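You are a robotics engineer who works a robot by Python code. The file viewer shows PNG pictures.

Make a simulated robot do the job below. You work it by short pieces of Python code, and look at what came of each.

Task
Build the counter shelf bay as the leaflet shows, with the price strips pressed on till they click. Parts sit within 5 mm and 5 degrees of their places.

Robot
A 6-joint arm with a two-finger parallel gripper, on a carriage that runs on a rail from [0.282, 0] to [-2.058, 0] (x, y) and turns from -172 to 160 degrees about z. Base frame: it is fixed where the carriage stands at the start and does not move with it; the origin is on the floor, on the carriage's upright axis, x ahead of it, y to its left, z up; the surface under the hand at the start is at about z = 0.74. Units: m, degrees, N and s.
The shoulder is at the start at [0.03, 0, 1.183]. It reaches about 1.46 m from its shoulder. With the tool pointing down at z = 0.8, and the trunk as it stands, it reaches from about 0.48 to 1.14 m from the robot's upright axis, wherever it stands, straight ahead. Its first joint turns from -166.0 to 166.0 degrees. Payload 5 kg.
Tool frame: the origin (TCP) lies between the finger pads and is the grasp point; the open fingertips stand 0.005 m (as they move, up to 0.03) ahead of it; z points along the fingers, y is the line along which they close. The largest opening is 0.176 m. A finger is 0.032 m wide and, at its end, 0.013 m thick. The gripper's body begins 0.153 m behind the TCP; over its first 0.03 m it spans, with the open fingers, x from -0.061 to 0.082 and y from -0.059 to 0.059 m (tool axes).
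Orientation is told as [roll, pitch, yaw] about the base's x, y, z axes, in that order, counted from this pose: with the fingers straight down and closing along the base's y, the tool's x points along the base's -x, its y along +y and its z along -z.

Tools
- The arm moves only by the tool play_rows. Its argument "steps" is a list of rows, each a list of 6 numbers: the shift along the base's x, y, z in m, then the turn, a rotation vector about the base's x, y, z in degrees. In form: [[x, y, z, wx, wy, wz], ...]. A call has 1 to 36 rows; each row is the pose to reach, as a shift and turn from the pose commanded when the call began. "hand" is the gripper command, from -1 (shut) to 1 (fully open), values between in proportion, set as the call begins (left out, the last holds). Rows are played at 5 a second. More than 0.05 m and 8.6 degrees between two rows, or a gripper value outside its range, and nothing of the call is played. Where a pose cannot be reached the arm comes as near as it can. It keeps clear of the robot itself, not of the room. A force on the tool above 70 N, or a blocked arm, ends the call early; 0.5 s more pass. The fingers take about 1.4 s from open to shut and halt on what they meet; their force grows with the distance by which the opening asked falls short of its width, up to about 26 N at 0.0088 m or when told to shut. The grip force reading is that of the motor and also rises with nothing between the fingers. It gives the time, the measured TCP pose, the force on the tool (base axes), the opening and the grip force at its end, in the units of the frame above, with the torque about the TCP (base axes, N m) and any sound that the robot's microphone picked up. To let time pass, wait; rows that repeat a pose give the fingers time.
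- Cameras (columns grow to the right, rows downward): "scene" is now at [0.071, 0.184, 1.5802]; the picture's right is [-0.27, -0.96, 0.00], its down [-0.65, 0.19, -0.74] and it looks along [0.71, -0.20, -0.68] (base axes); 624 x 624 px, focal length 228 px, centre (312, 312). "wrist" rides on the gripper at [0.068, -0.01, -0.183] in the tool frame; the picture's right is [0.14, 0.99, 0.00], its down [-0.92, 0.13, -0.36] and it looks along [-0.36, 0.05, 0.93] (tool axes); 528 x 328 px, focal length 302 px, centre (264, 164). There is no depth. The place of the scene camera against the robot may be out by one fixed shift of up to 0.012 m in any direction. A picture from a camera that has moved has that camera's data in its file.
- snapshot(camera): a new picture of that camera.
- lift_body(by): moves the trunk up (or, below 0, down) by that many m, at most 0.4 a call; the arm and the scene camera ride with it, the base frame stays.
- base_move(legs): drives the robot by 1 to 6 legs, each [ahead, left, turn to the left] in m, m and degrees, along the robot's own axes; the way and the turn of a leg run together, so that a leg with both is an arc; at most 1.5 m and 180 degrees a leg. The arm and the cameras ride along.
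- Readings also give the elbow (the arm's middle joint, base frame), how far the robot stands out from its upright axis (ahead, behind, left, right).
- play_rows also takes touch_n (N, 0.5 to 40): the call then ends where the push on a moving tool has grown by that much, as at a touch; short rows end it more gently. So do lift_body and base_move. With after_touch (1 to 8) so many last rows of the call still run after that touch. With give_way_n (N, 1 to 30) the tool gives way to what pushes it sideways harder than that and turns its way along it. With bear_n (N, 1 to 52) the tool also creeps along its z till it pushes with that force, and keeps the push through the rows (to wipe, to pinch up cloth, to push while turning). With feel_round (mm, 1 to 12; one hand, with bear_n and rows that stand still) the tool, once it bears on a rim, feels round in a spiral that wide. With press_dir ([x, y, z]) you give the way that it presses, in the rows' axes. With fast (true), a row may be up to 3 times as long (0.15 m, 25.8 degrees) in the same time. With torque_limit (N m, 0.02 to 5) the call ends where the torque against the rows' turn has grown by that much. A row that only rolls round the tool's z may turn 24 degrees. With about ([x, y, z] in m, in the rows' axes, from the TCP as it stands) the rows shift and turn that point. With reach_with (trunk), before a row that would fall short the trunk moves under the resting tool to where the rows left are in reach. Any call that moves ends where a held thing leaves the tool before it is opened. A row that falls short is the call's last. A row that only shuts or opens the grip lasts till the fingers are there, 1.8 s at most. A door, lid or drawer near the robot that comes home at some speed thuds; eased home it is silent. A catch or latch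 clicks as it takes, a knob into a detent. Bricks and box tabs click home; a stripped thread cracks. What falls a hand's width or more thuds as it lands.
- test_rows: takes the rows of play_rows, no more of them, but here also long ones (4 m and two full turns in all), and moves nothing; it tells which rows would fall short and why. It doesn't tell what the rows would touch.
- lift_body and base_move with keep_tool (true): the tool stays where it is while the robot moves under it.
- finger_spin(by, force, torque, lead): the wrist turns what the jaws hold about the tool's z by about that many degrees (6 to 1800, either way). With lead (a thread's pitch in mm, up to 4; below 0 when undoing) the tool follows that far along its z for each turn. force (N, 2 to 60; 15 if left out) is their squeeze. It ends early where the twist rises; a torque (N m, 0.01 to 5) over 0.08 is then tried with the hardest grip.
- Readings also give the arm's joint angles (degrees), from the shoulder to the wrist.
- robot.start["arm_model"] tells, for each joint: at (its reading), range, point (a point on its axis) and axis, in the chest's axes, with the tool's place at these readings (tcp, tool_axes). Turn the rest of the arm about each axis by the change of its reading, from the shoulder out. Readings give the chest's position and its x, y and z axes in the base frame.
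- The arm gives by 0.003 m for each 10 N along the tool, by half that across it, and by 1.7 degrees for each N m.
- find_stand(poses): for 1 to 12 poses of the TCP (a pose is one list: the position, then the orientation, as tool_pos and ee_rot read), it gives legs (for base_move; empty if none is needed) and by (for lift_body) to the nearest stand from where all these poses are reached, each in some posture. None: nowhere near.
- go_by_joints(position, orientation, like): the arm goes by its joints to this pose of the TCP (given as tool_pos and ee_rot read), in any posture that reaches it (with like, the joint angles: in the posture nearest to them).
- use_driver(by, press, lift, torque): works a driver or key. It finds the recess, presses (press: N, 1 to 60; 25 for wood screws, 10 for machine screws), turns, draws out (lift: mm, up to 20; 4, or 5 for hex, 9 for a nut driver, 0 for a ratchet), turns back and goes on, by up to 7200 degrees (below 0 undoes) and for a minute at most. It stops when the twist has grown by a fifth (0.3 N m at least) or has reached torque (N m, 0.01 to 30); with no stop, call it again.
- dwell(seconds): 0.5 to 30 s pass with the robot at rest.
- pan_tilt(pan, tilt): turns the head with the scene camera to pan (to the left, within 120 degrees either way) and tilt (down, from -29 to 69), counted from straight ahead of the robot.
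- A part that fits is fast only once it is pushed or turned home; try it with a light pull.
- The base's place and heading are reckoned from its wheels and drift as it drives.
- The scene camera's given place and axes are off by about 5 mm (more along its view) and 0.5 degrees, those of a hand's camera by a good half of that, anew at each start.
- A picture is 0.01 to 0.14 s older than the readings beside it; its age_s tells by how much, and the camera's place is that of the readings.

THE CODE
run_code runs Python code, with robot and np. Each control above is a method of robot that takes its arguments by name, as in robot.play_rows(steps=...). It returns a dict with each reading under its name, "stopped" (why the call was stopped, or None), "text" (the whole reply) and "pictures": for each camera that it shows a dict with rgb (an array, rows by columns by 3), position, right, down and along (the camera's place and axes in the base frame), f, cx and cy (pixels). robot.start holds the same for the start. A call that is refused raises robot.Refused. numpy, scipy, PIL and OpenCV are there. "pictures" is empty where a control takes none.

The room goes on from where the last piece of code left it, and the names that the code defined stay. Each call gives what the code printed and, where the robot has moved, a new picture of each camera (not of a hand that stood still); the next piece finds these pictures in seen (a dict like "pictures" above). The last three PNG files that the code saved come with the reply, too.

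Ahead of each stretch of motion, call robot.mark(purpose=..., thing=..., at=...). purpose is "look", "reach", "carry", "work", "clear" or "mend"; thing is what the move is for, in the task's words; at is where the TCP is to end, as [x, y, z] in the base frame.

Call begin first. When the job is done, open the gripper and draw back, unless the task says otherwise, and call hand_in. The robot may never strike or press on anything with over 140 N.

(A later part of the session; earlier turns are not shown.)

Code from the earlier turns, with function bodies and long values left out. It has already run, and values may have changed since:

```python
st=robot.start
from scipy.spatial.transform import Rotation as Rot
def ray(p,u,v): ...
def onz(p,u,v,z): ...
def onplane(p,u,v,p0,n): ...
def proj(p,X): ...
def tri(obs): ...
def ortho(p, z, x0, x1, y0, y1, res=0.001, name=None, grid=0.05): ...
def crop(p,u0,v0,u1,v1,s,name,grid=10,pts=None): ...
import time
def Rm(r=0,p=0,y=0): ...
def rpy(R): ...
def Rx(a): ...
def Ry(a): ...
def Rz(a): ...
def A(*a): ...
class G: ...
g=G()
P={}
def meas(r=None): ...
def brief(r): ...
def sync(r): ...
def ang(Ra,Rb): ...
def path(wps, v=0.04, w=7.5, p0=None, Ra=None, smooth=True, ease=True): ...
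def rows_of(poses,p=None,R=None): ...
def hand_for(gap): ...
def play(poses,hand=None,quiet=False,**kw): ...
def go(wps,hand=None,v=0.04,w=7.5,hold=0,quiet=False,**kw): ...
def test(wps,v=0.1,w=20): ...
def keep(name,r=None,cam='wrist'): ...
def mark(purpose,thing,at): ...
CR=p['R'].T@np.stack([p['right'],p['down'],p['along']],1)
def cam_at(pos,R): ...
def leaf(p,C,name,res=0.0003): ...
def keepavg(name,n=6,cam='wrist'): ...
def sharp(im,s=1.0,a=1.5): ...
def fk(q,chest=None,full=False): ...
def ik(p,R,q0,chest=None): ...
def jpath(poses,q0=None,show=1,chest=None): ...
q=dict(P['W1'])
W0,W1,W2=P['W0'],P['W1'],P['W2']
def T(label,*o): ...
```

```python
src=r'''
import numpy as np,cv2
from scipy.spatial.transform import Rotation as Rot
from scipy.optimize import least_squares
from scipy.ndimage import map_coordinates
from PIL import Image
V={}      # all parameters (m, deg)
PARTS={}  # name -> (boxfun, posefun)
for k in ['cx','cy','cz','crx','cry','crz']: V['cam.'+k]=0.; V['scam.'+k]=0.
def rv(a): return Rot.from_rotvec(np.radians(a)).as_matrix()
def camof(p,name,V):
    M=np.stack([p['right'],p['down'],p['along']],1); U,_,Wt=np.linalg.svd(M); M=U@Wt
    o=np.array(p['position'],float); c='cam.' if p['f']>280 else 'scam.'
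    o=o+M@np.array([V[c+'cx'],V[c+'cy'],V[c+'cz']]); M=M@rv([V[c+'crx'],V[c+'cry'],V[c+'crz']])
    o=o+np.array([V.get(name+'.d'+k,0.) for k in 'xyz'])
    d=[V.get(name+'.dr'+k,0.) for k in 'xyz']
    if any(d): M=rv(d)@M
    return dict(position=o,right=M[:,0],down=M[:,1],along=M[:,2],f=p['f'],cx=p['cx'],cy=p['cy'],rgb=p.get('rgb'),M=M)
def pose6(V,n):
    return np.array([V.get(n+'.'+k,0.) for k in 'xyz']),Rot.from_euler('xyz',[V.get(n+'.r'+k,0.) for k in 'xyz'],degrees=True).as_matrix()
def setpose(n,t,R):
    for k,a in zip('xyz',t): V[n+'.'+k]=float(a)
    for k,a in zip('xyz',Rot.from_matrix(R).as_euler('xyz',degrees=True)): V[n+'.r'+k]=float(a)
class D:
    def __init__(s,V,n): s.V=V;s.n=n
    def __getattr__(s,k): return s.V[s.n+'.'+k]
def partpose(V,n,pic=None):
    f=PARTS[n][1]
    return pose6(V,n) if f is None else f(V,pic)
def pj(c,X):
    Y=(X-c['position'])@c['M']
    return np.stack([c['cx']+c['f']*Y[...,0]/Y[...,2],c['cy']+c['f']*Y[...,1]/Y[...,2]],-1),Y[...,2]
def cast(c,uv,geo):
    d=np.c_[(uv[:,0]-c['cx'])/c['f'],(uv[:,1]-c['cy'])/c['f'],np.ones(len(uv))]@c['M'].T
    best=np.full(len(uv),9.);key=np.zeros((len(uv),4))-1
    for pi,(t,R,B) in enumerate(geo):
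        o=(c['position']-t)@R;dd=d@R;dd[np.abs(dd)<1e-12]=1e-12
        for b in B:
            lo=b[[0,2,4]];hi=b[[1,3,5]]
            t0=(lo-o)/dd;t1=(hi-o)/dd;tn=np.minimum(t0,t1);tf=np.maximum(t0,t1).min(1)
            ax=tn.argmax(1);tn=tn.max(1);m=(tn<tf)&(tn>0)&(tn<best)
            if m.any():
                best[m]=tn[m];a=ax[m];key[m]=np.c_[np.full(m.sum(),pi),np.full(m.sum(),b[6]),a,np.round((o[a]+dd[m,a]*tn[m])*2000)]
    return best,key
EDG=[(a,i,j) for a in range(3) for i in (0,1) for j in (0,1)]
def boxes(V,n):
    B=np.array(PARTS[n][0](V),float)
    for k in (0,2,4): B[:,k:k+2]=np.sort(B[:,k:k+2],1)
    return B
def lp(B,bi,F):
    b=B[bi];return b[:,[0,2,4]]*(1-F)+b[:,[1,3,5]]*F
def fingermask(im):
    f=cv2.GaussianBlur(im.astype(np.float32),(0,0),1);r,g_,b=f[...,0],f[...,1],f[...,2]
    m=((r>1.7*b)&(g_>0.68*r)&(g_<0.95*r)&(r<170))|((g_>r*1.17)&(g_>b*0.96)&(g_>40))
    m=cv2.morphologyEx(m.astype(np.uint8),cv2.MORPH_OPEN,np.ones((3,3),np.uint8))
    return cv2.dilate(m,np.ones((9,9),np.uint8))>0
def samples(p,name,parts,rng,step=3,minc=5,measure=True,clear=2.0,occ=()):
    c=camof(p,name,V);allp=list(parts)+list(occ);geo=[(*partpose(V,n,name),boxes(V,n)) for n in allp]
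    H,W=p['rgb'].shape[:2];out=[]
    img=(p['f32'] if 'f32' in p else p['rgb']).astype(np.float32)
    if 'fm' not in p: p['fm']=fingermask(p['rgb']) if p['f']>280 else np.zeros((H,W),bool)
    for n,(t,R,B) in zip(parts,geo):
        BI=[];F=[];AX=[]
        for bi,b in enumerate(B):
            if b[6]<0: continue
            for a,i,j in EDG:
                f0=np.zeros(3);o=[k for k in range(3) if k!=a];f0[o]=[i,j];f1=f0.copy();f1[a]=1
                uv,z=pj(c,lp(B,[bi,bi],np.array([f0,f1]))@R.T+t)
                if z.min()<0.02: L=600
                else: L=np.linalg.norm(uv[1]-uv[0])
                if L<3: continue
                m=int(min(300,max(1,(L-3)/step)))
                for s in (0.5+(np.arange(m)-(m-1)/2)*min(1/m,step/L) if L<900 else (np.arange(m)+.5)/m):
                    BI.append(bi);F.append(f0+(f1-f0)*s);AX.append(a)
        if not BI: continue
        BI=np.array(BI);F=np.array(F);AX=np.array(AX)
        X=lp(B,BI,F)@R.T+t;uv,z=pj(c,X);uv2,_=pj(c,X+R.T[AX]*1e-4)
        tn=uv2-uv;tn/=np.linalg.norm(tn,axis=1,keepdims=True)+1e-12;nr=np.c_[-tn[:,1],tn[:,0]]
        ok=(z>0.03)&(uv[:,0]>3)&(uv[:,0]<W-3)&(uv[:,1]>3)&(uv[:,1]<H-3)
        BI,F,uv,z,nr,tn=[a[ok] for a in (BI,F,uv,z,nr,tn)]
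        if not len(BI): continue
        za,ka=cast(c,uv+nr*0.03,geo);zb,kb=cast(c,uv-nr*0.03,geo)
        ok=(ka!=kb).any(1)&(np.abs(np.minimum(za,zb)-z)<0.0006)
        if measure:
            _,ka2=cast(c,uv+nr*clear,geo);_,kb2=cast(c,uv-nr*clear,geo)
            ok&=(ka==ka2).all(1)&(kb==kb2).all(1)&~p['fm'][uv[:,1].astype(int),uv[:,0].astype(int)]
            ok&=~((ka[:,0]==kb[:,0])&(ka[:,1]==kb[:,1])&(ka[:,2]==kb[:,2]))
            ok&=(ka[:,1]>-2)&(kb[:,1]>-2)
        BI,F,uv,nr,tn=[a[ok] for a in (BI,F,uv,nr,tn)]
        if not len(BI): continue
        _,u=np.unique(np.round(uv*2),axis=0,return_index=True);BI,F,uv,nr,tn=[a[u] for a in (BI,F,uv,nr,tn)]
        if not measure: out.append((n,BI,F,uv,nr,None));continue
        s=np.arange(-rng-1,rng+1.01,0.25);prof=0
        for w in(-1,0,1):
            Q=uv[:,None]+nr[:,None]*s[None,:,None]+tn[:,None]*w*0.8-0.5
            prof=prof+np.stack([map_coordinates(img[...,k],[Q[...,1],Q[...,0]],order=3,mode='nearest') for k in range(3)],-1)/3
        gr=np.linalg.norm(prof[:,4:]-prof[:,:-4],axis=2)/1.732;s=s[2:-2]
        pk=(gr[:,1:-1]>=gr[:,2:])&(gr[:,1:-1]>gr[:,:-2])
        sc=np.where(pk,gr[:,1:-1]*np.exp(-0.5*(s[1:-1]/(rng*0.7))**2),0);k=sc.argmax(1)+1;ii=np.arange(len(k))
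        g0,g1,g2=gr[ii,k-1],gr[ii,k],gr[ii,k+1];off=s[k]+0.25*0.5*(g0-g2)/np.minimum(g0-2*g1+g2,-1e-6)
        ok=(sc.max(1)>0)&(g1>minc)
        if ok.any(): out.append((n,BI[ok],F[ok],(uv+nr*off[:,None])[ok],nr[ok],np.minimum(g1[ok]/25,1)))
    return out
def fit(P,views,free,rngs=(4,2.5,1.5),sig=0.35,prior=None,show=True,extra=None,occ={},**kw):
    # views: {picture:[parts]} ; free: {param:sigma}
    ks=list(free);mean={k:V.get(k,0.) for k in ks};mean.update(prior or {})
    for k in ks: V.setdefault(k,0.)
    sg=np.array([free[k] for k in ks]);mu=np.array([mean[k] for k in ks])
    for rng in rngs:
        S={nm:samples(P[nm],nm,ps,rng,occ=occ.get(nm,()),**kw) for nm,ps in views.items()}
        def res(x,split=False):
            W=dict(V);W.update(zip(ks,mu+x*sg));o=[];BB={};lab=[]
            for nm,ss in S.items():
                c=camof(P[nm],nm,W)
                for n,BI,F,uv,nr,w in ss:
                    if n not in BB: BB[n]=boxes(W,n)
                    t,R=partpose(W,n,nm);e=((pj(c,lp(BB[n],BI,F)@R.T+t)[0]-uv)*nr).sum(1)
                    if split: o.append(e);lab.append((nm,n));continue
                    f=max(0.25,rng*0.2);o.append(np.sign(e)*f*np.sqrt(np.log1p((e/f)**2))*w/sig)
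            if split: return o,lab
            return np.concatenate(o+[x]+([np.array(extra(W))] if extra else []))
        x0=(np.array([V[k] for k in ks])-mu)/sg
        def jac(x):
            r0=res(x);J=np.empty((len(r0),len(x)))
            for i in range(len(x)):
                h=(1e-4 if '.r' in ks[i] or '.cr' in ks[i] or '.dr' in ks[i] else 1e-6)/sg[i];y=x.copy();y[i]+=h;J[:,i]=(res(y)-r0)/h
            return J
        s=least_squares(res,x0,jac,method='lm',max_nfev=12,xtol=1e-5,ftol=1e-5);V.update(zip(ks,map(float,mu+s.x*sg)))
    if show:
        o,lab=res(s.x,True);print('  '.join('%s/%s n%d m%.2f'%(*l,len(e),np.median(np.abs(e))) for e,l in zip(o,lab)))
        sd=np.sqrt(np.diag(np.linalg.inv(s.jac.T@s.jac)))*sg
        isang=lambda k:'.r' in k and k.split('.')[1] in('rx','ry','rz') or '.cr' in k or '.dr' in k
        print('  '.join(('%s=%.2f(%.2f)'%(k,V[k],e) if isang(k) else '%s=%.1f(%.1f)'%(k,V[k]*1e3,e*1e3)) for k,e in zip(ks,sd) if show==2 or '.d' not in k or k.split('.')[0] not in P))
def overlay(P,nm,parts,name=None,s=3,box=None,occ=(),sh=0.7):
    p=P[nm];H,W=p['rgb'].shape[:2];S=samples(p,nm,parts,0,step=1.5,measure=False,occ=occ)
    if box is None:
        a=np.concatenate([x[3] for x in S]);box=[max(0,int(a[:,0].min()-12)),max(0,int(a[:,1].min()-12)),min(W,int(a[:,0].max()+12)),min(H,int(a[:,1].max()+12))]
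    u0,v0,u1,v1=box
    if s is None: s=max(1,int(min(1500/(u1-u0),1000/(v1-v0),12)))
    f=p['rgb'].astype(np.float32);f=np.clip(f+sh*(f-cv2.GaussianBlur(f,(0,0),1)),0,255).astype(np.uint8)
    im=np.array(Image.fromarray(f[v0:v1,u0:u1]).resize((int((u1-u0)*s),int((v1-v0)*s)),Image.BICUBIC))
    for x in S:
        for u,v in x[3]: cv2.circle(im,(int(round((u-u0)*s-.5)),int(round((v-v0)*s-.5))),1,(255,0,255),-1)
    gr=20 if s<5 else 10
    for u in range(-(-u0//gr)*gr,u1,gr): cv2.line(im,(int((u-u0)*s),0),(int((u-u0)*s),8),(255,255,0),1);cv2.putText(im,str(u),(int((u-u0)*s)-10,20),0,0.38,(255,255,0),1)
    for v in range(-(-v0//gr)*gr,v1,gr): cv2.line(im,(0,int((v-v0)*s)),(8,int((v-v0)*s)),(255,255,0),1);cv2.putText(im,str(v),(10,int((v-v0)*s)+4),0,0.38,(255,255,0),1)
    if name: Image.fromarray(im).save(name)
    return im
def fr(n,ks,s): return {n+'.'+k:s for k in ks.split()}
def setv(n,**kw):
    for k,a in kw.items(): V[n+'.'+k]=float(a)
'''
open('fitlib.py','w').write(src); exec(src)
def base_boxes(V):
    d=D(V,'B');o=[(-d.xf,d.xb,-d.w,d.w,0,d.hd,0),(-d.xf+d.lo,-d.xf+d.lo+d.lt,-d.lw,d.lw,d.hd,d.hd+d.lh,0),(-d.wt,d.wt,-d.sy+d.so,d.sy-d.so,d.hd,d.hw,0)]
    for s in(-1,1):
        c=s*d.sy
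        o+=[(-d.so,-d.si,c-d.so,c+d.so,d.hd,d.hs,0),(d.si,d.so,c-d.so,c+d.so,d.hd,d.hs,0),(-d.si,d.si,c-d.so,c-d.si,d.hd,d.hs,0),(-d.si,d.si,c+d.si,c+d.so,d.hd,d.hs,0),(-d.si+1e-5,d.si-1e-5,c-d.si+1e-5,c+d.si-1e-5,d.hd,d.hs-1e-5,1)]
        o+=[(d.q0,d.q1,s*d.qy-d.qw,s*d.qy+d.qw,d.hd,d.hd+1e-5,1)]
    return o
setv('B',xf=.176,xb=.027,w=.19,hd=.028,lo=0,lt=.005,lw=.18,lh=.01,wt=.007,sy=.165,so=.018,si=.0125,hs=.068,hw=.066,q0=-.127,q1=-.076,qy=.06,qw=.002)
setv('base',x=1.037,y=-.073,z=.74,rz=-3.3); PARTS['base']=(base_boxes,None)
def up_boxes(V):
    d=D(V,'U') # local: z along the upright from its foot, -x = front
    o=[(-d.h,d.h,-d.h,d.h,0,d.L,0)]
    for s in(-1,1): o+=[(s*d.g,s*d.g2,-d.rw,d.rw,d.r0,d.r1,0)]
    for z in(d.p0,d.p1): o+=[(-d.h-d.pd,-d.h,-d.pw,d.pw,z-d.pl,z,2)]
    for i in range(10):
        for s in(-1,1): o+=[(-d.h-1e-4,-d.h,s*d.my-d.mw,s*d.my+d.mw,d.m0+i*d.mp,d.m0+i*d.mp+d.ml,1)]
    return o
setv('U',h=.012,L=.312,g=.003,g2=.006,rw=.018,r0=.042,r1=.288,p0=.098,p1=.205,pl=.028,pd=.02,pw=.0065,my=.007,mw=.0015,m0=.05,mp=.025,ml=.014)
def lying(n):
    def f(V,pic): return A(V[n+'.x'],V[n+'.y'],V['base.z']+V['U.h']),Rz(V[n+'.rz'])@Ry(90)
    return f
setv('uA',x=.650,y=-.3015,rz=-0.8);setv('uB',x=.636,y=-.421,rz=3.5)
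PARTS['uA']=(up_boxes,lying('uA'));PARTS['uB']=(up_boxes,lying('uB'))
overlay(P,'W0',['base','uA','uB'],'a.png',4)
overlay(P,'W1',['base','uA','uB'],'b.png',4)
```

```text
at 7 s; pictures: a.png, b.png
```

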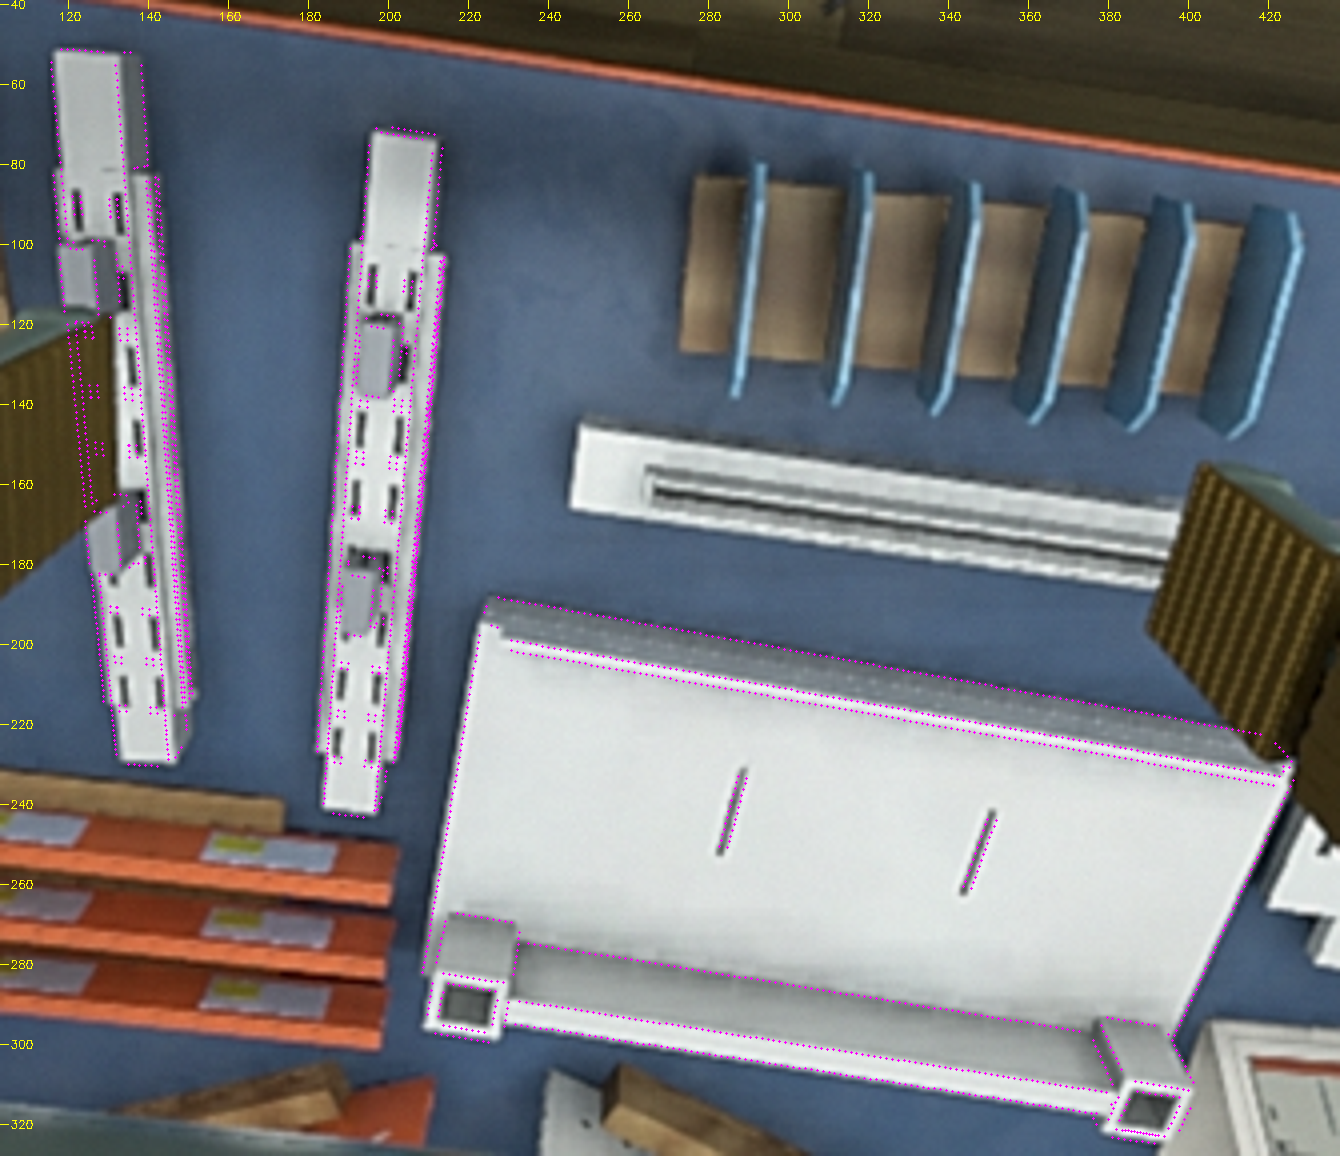

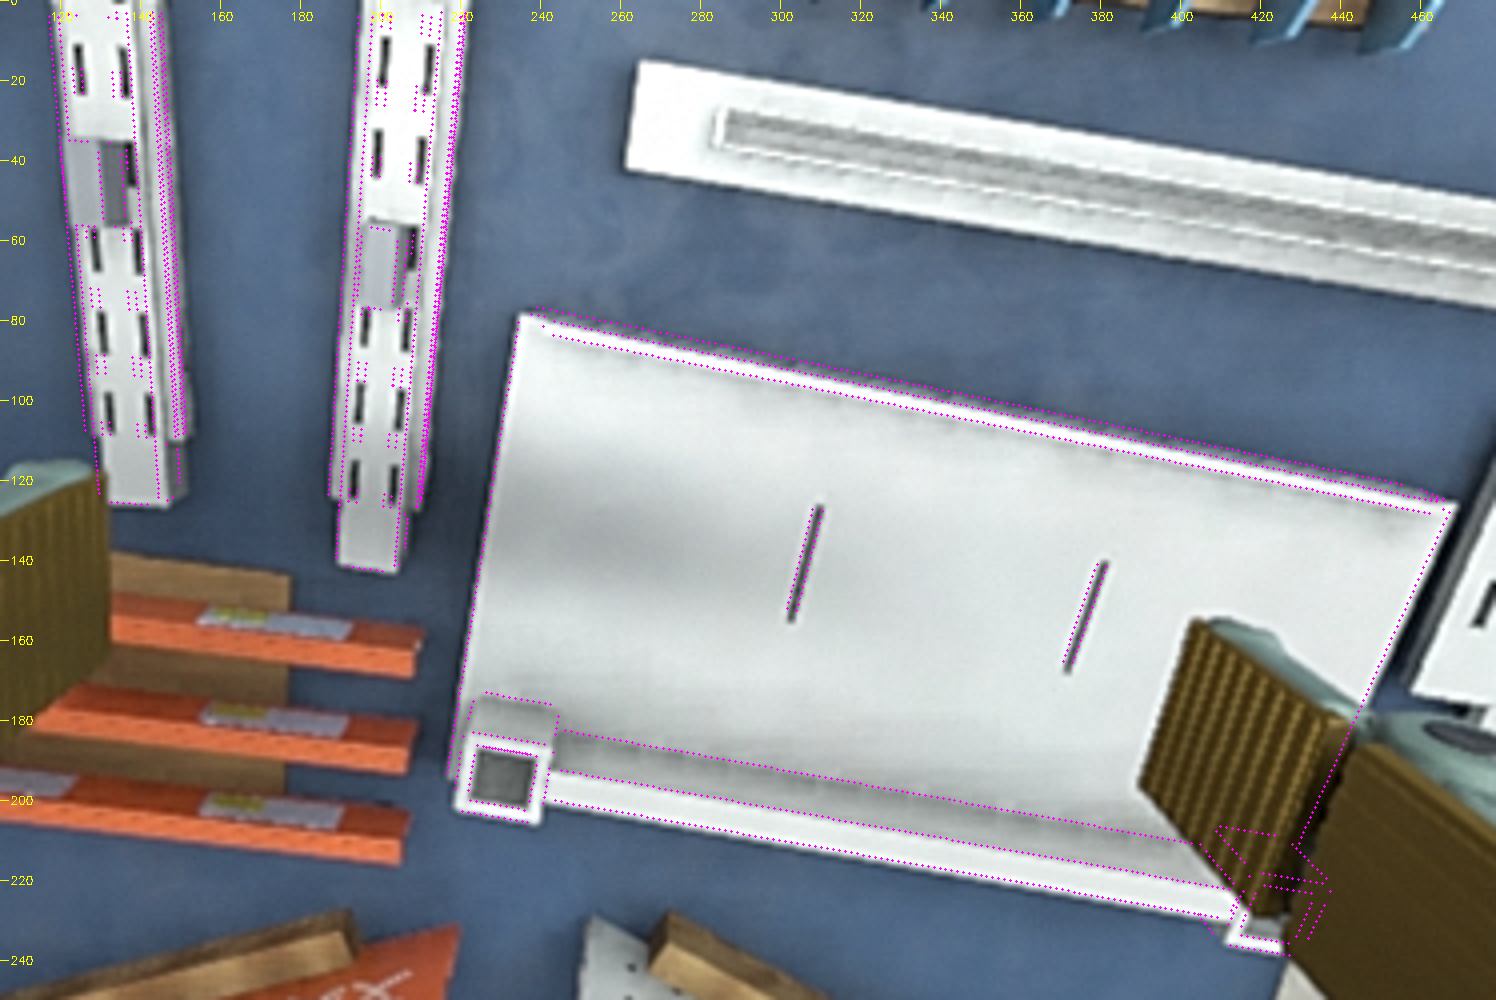

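```python
src=src.replace("out.append((n,BI[ok],F[ok],(uv+nr*off[:,None])[ok],nr[ok],np.minimum(g1[ok]/25,1)))",
"""
            L=prof.mean(2);hi=L[ii,np.minimum(k+8,L.shape[1]-1)];lo=L[ii,np.maximum(k-4,0)];pol=(hi-lo)/(hi+lo+1)
            out.append((n,BI[ok],F[ok],(uv+nr*off[:,None])[ok],nr[ok],np.c_[np.minimum(g1/25,1),pol][ok]))""")
src=src.replace("-uv)*nr).sum(1)\n","-uv)*nr).sum(1)-W['img.bias']*1e3*w[:,1]\n").replace("*w/sig)","*w[:,0]/sig)")
open('fitlib.py','w').write(src)
def reload():
    global V,PARTS
    v,pp=V,PARTS; exec(src,globals()); V=v;PARTS=pp
reload(); V['img.bias']=0.
def up_boxes(V):
    d=D(V,'U') # local: z along the upright from its foot, -x = front
    o=[(-d.h,d.h,-d.h,d.h,0,d.L,0)]
    for s in(-1,1): o+=[(s*d.g,s*d.g2,-d.rw,d.rw,d.r0,d.r1,0)]
    for z in(d.p0,d.p1): o+=[(-d.h-d.pd,-d.h,-d.pw,d.pw,z-d.pl,z,2)]
    for i in range(9):
        for s in(-1,1): o+=[(-d.h-1e-4,-d.h,s*d.my-d.mw,s*d.my+d.mw,d.m0+i*d.mp,d.m0+i*d.mp+d.ml,1)]
    return o
setv('U',mp=.028,m0=.049,ml=.015,my=.0075,rw=.019)
PARTS['uA']=(up_boxes,lying('uA'));PARTS['uB']=(up_boxes,lying('uB'))
def picfree(names,s=0.0004,r=0.04):
    o={}
    for n in names: o.update(fr(n,'dx dy dz',s));o.update(fr(n,'drx dry drz',r))
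    return o
CAMF={**fr('cam','cx cy cz',.003),**fr('cam','crx cry crz',.3)};CAM0={k:0. for k in CAMF}
free={**fr('base','x y',.01),'base.z':.003,'base.rz':2,**fr('B','xf xb w hd lt lw lh wt sy so si hs hw q0 q1 qy qw',.003),
 **fr('uA','x y',.01),'uA.rz':2,**fr('uB','x y',.01),'uB.rz':2,**fr('U','h L g2 rw r0 r1 p0 p1 pl pd pw my mw m0 mp ml',.002),**CAMF,'img.bias':.001,
 **picfree(['W1','W2']),**fr('W0','dx dy',.004),'W0.drz':.2}
t0=time.time()
fit(P,{'W0':['base','uA','uB'],'W1':['base','uA','uB'],'W2':['base']},free,(3,2,1.5),show=2);print(time.time()-t0)
overlay(P,'W1',['base','uA','uB'],'b.png',6,[105,0,300,160])
overlay(P,'W2',['base'],'a.png',4)
```

```text
W0/base n391 m0.08  W0/uA n88 m0.11  W0/uB n144 m0.14  W1/base n423 m0.08  W1/uA n71 m0.12  W1/uB n131 m0.11  W2/base n478 m0.06
base.x=1034.4(1.9)  base.y=-70.1(2.7)  base.z=741.6(2.1)  base.rz=-3.07(0.13)  B.xf=174.5(0.4)  B.xb=27.0(3.0)  B.w=189.5(0.4)  B.hd=26.7(0.4)  B.lt=5.0(3.0)  B.lw=180.0(3.0)  B.lh=9.3(0.4)  B.wt=6.9(0.1)  B.sy=164.6(0.4)  B.so=17.1(0.1)  B.si=12.3(0.1)  B.hs=66.4(0.4)  B.hw=65.9(0.4)  B.q0=-125.3(0.4)  B.q1=-74.5(0.5)  B.qy=59.9(0.1)  B.qw=2.0(0.1)  uA.x=647.7(2.2)  uA.y=-298.2(2.7)  uA.rz=-0.73(0.14)  uB.x=634.8(2.3)  uB.y=-417.7(2.8)  uB.rz=4.09(0.14)  U.h=11.6(0.1)  U.L=311.3(1.0)  U.g2=5.2(0.1)  U.rw=17.8(0.1)  U.r0=42.0(2.0)  U.r1=285.8(1.2)  U.p0=100.4(1.1)  U.p1=205.4(1.0)  U.pl=30.0(0.4)  U.pd=23.3(0.3)  U.pw=5.8(0.1)  U.my=7.4(1.4)  U.mw=1.6(1.4)  U.m0=49.0(2.0)  U.mp=28.0(2.0)  U.ml=15.0(2.0)  cam.cx=2.4(2.6)  cam.cy=-2.9(1.8)  cam.cz=0.5(1.9)  cam.crx=-0.19(0.06)  cam.cry=0.08(0.07)  cam.crz=-0.23(0.12)  img.bias=0.8(0.1)  W1.dx=-0.1(0.4)  W1.dy=-0.1(0.4)  W1.dz=-0.6(0.3)  W1.drx=-0.05(0.03)  W1.dry=0.02(0.04)  W1.drz=-0.01(0.03)  W2.dx=0.1(0.4)  W2.dy=0.2(0.4)  W2.dz=-0.4(0.4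)  W2.drx=-0.00(0.04)  W2.dry=0.03(0.04)  W2.drz=0.01(0.03)  W0.dx=1.5(0.7)  W0.dy=-0.6(0.8)  W0.drz=0.05(0.04)
9.255191564559937
at 7 s; pictures: b.png, a.png
```

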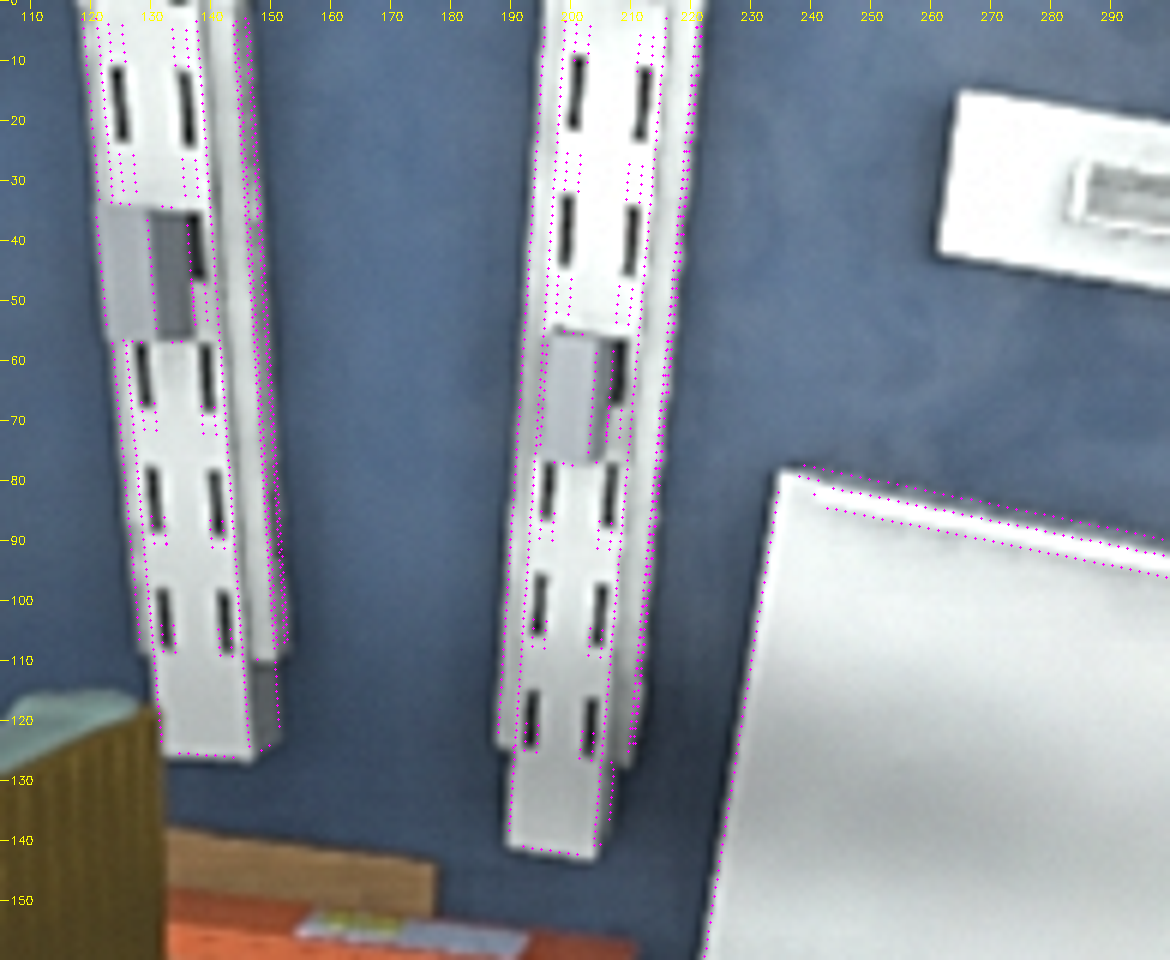

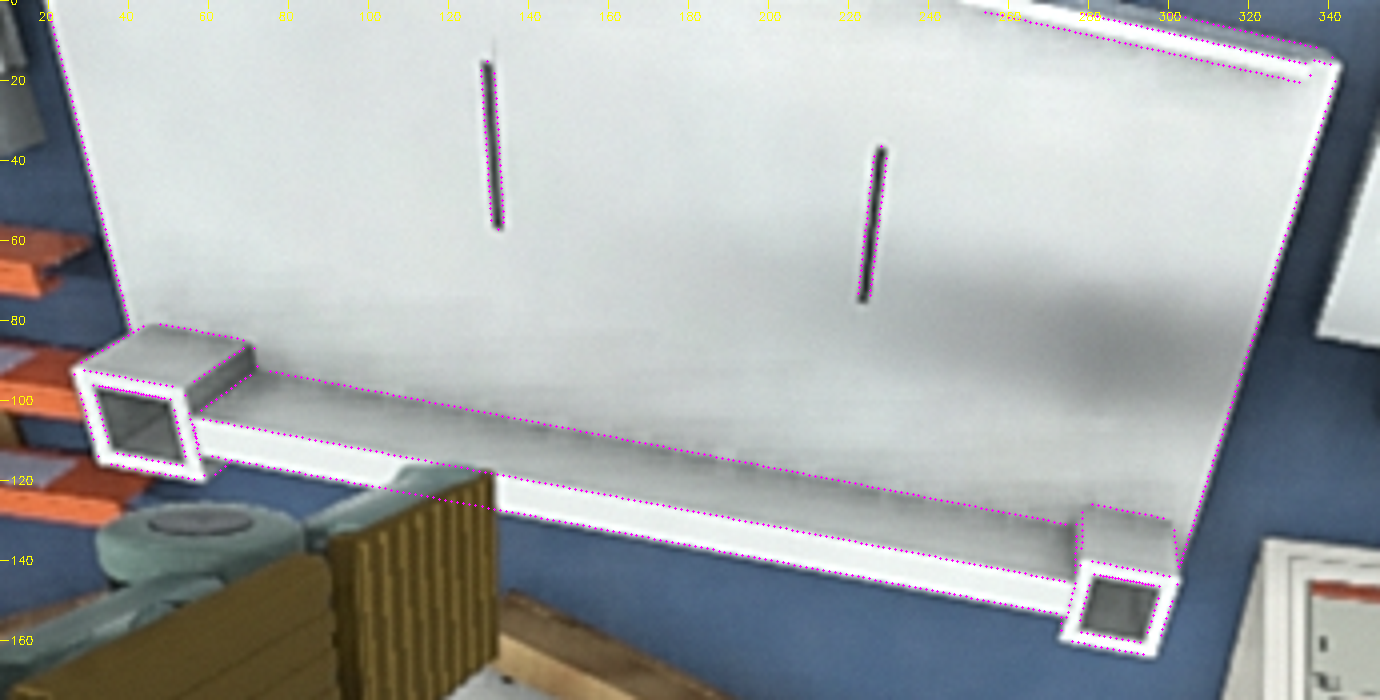

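```python
MOUNTS=[]
def addmount(p):
    MOUNTS.append((p['R'].T@(p['position']-p['tcp']),p['R'].T@np.stack([p['right'],p['down'],p['along']],1)))
for k in ['W0','W1','W2','L0']: addmount(P[k])
CT=np.mean([m[0] for m in MOUNTS],0);CR=Rot.from_matrix([m[1] for m in MOUNTS]).mean().as_matrix();print(CT)
def toolof(p):
    M=Rot.from_matrix(np.stack([p['right'],p['down'],p['along']],1)).as_matrix();R=M@CR.T
    return np.array(p['position'])-R@CT,R
p=P['L0'];t,R=toolof(p)
for u,v,s in [(131.5,118,-1),(132,167,-1),(96,190,-1),(92,135,-1),(404,155,1),(390,196,1),(422,229,1),(441,181,1)]:
    X=onplane(p,u,v,t+R[:,1]*s*0.088,R[:,1]);print(R.T@(X-t))
a=crop(p,60,100,160,210,7,None);b=crop(p,375,135,475,245,7,None)
Image.fromarray(np.hstack([a,b])).save('a.png')
```

```text
[ 0.0694 -0.0099 -0.1844]
[ 0.0158 -0.088   0.0056]
[-0.0178 -0.088   0.0048]
[-0.0124 -0.088  -0.0413]
[ 0.0179 -0.088  -0.0415]
[ 0.0175  0.088  -0.0013]
[-0.0127  0.088  -0.0005]
[-0.0105  0.088  -0.0438]
[ 0.0187  0.088  -0.0442]
at 7 s; pictures: a.png
```

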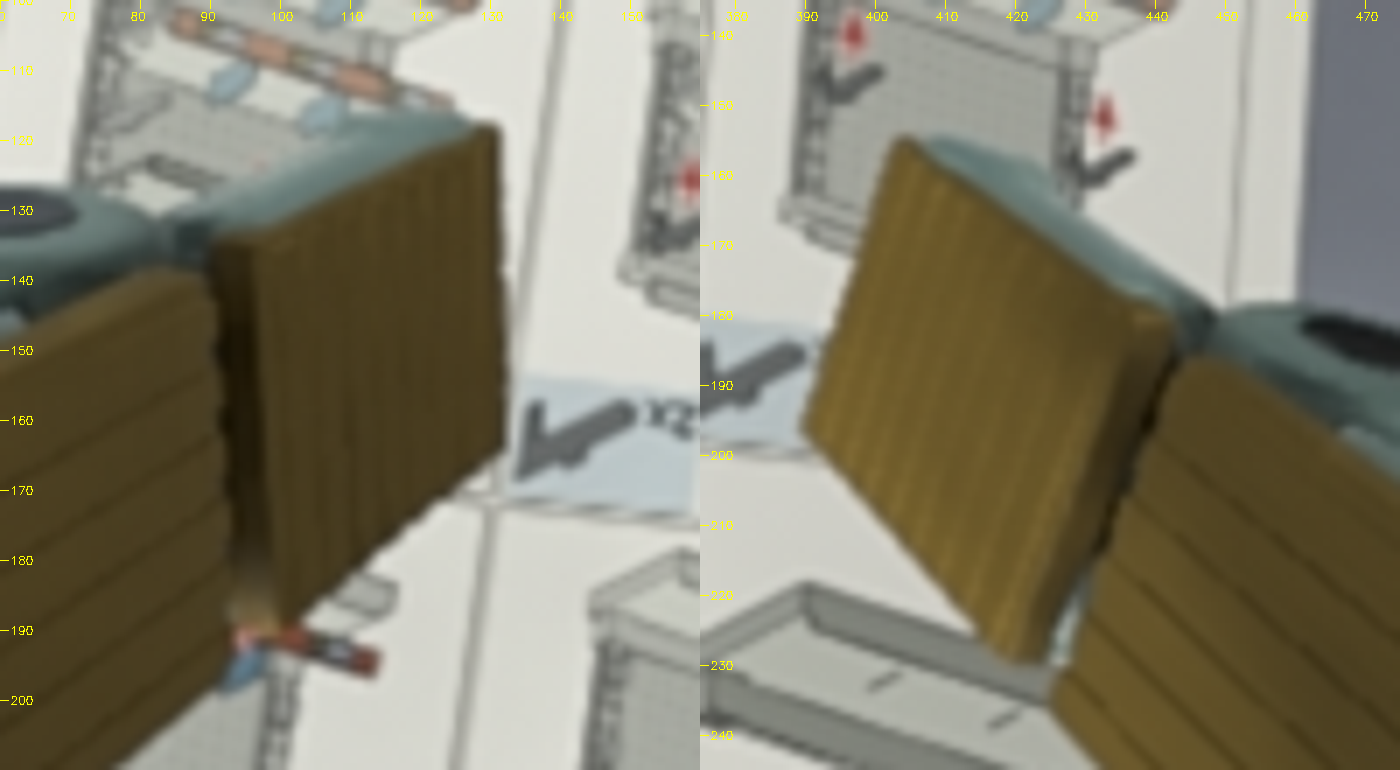

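```python
def jposes(qs,v=0.042,w=7.5,dq=9,q0=None):
    # joint-space way through qs; rows from the arm model, shifted to meet the commanded start pose and the exact goals
    q=np.array(g.last['joint angles'] if q0 is None else q0,float)
    Q=[q]
    for q1 in qs: Q+=[Q[-1]+(np.array(q1)-Q[-1])*s for s in np.linspace(0,1,41)[1:]]
    Q=np.array(Q);F=[fk(x) for x in Q]
    c=np.r_[0,np.cumsum([max(np.linalg.norm(F[i+1][0]-F[i][0])/v,ang(F[i][1],F[i+1][1])/w,np.abs(Q[i+1]-Q[i]).max()/dq) for i in range(len(Q)-1)])]
    n=int(np.ceil(c[-1]+1));d=np.ones(n);d[0]=.55;d[-1]=.45;tt=np.cumsum(d)/d.sum()*c[-1]
    return [fk([np.interp(t,c,Q[:,j]) for j in range(7)]) for t in tt]
def testp(ps):
    r=robot.test_rows(steps=rows_of(ps[:36])); print(len(ps),r['text'])
def up_grasp(n,s=0.12,phi=45,up=0.023):
    t,R=partpose(V,n); Rg=Rz(V[n+'.rz'])@Rm(0,phi,0)
    return t+R[:,2]*s-Rg[:,2]*up/np.cos(np.radians(phi)),Rg
pg,Rg=up_grasp('uA');print(pg)
mid=(A(0.90,-0.03,0.97),Rm(0,5,0)); pre=(pg-Rg[:,2]*0.08+[0,0,0.01],Rg)
qm,_=ik(*mid,[0,30,0,110,0,30,0]);qp,_=ik(*pre,[20,60,0,90,0,60,0]);print(qm,qp)
ps=jposes([qm]);ps[-1]=mid;jpath(ps);testp(ps)
print(proj(cam_at(*mid),[[1.025,-.235,.808],[1.043,.095,.808],[.85,-.25,.77],[.87,.13,.77]]))
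```

```text
[ 0.7907 -0.3     0.7763]
[  2.3131  36.0811   0.     112.8839  -0.3455  36.0286  -2.0227] [ 19.4952  62.9559   0.      82.1586 -13.4191  78.6291 -10.8118]
0 [1.034 0.348 0.943] [ -2. -34.   0.] [ -30.   43.  112. -104.   19.  131.] d4  
1 [1.041 0.308 0.947] [ -5. -34.   0.] [-28.  43. 112. -98.  20. 123.] d8  
2 [1.045 0.268 0.949] [ -9. -32.   1.] [-26.  42. 112. -92.  21. 115.] d8  
3 [1.044 0.227 0.952] [-11. -30.   1.] [-24.  42. 112. -85.  22. 106.] d9  
4 [1.041 0.188 0.953] [-14. -28.   1.] [-22.  41. 112. -78.  23.  98.] d9  
5 [1.033 0.151 0.954] [-16. -25.   0.] [-20.  41. 112. -71.  25.  89.] d9  
6 [1.023 0.117 0.955] [-17. -22.   0.] [-18.  40. 112. -65.  26.  80.] d9  
7 [1.011 0.087 0.955] [-18. -18.  -1.] [-16.  40. 112. -58.  27.  71.] d9  
8 [0.997 0.06  0.955] [-18. -15.  -1.] [-14.  40. 113. -51.  28.  63.] d9  
9 [0.981 0.036 0.955] [-18. -11.  -2.] [-11.  39. 113. -44.  29.  54.] d9  
10 [0.965 0.017 0.956] [-17.  -8.  -2.] [ -9.  39. 113. -37.  30.  45.] d9  
11 [0.95  0.001 0.956] [-15.  -4.  -2.] [ -7.  38. 113. -31.  31.  37.] d9  
12 [ 0.935 -0.011  0.958] [-12.  -1.  -2.] [ -5.  38. 113. -24.  32.  28.] d9  
13 [ 0.922 -0.02   0.96 ] [-9.  1. -2.] [ -3.  37. 113. -17.  33.  19.] d9  
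14 [ 0.911 -0.026  0.963] [-6.  3. -1.] [ -1.  37. 113. -10.  34.  11.] d9  
15 [ 0.903 -0.029  0.968] [-2.  5. -0.] [  1.  36. 113.  -3.  36.   2.] d9  
16 [ 0.9  -0.03  0.97] [0. 5. 0.] [  2.  36. 113.  -0.  36.  -2.] d4  
17 every row is in reach
[[ 86.7383 200.6535]
 [341.9508 243.7967]
 [ 87.8198  53.7025]
 [388.8589 113.2069]]
at 7 s; pictures: scene, wrist
```

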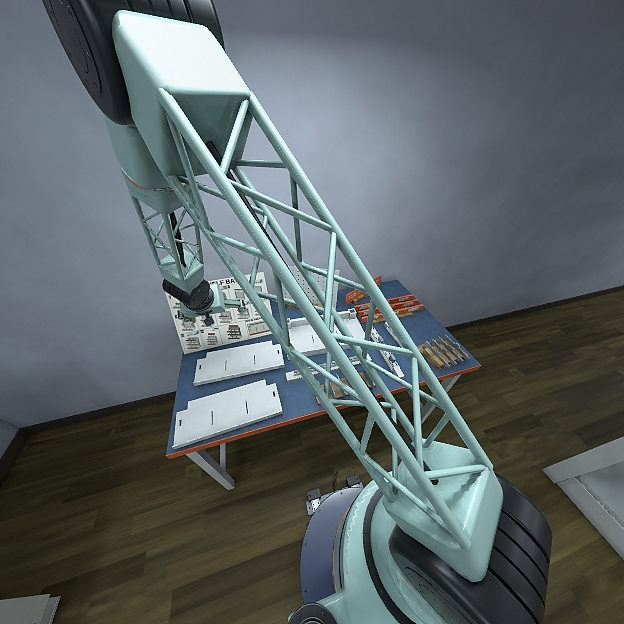

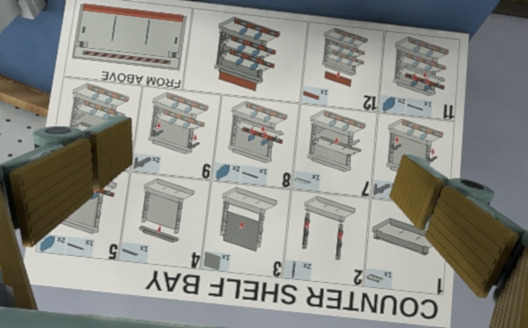

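```python
def shot(name,n=4):
    p=keepavg(name,n); addmount(p); t,R=toolof(p); p['cmd']=(g.p.copy(),g.R.copy())
    print(name,'cam-derived minus commanded: mm',np.round((t-g.p)*1e3,1),'deg',np.round(np.degrees(Rot.from_matrix(R@g.R.T).as_rotvec()),2)); return p
mid=(A(0.90,-0.10,0.93),Rm(0,20,0))
qm,_=ik(*mid,[0,30,0,110,0,30,0])
mark('reach','upright',pg)
ps=jposes([qm]);ps[-1]=mid
play(ps); shot('W3')
go([pre],hand=hand_for(0.066)); shot('W4')
overlay(P,'W3',['base','uA'],'a.png',3,[0,0,528,328]);overlay(P,'W4',['uB','uA'],'b.png',3,[0,0,528,328])
```

```text
time 10.8 | tool_pos [0.8994, -0.0995, 0.9297] | ee_rot [-0.3, 19.9, 0.1] | force [-0.1, 0.3, 0.5] | torque [-0.02, -0.05, -0.01] | f_gap 0.1759 | f_force 0.1 | joint angles [7.1, 45.0, 0.0, 101.3, -3.4, 53.5, -4.8]
   >> joints allow a turn about the tool's z of: [170.0, -160.0]
W3 cam-derived minus commanded: mm [ 0.6  0.8 -0.7] deg [-0.06 -0.08  0.26]
time 12.7 | tool_pos [0.8462, -0.2995, 0.8444] | ee_rot [0.6, 44.9, -0.6] | force [-0.7, -0.2, -0.4] | torque [-0.03, -0.02, 0.04] | f_gap 0.0659 | f_force 0.0 | joint angles [19.8, 62.8, 0.0, 82.3, -13.0, 78.7, -11.2]
   >> joints allow a turn about the tool's z of: [180.0, -160.0]
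W4 cam-derived minus commanded: mm [-2.7  1.5 -0.4] deg [ 0.47  0.04 -0.43]
at 13 s; pictures: scene, wrist, a.png, b.png
```

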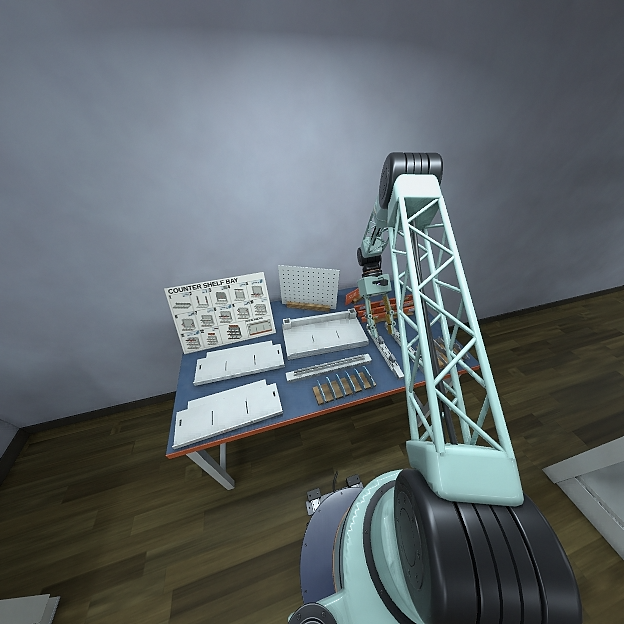

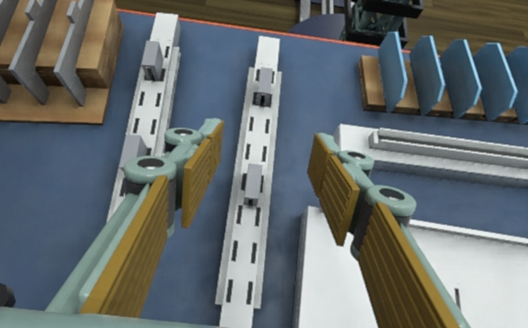

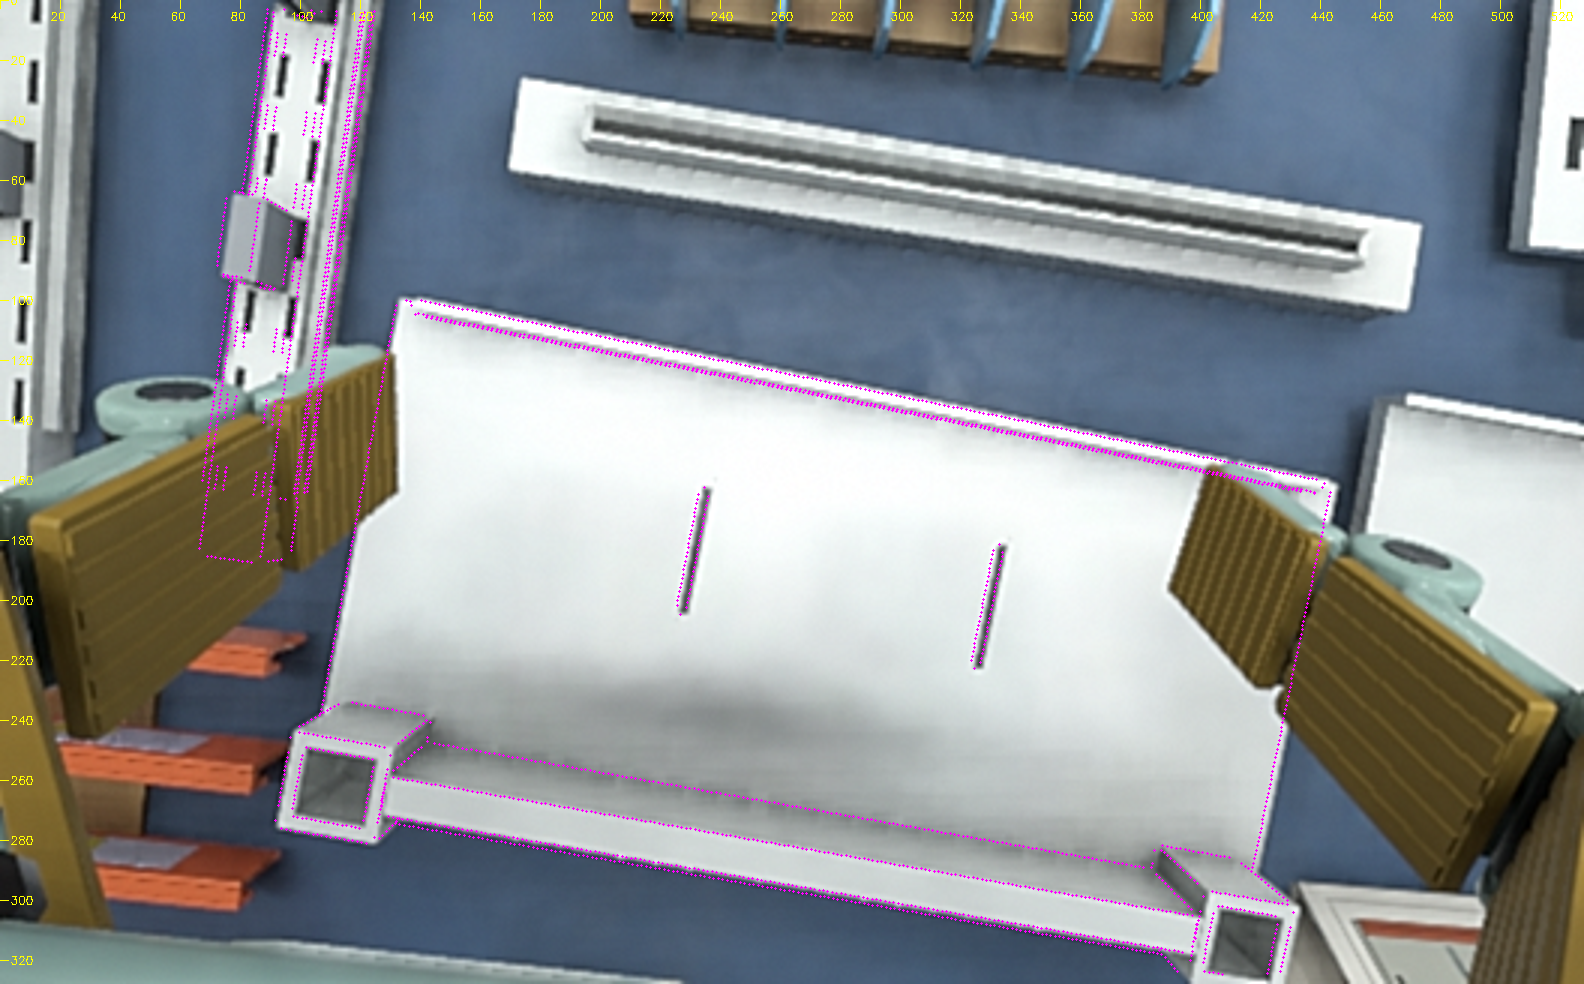

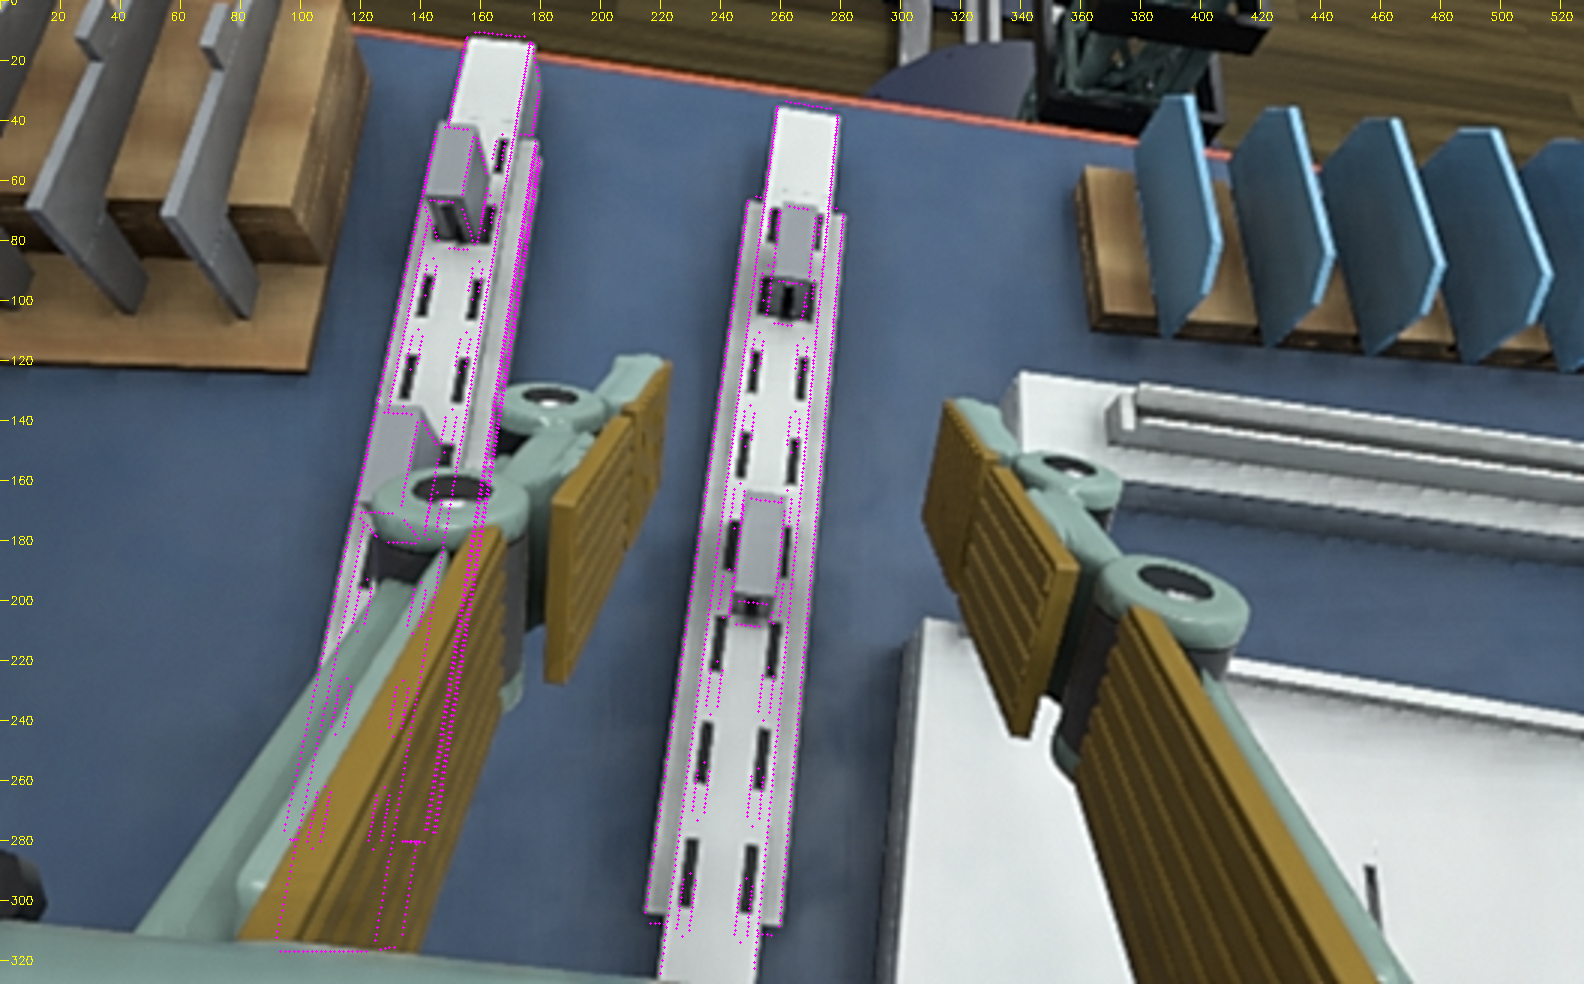

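```python
def C(nm): return camof(P[nm],nm,V)
def local(n,nm,u,v,axis,val):
    t,R=partpose(V,n,nm);X=onplane(C(nm),u,v,t+R[:,axis]*val,R[:,axis]);return R.T@(X-t)
for u,v in [(252,116.5),(251,130.5),(248.5,144),(247,159),(235.3,240.5),(233.5,261),(230.3,279.5),(228,302)]: print(local('uA','W4',u,v,0,-0.012))
```

```text
[-0.012  -0.0079  0.1119]
[-0.012  -0.0072  0.1279]
[-0.012  -0.0079  0.1429]
[-0.012  -0.0075  0.1587]
[-0.012  -0.0085  0.2341]
[-0.012  -0.0078  0.2504]
[-0.012  -0.0085  0.2646]
[-0.012  -0.008   0.2809]
at 13 s; pictures: none, as the robot has not moved
```

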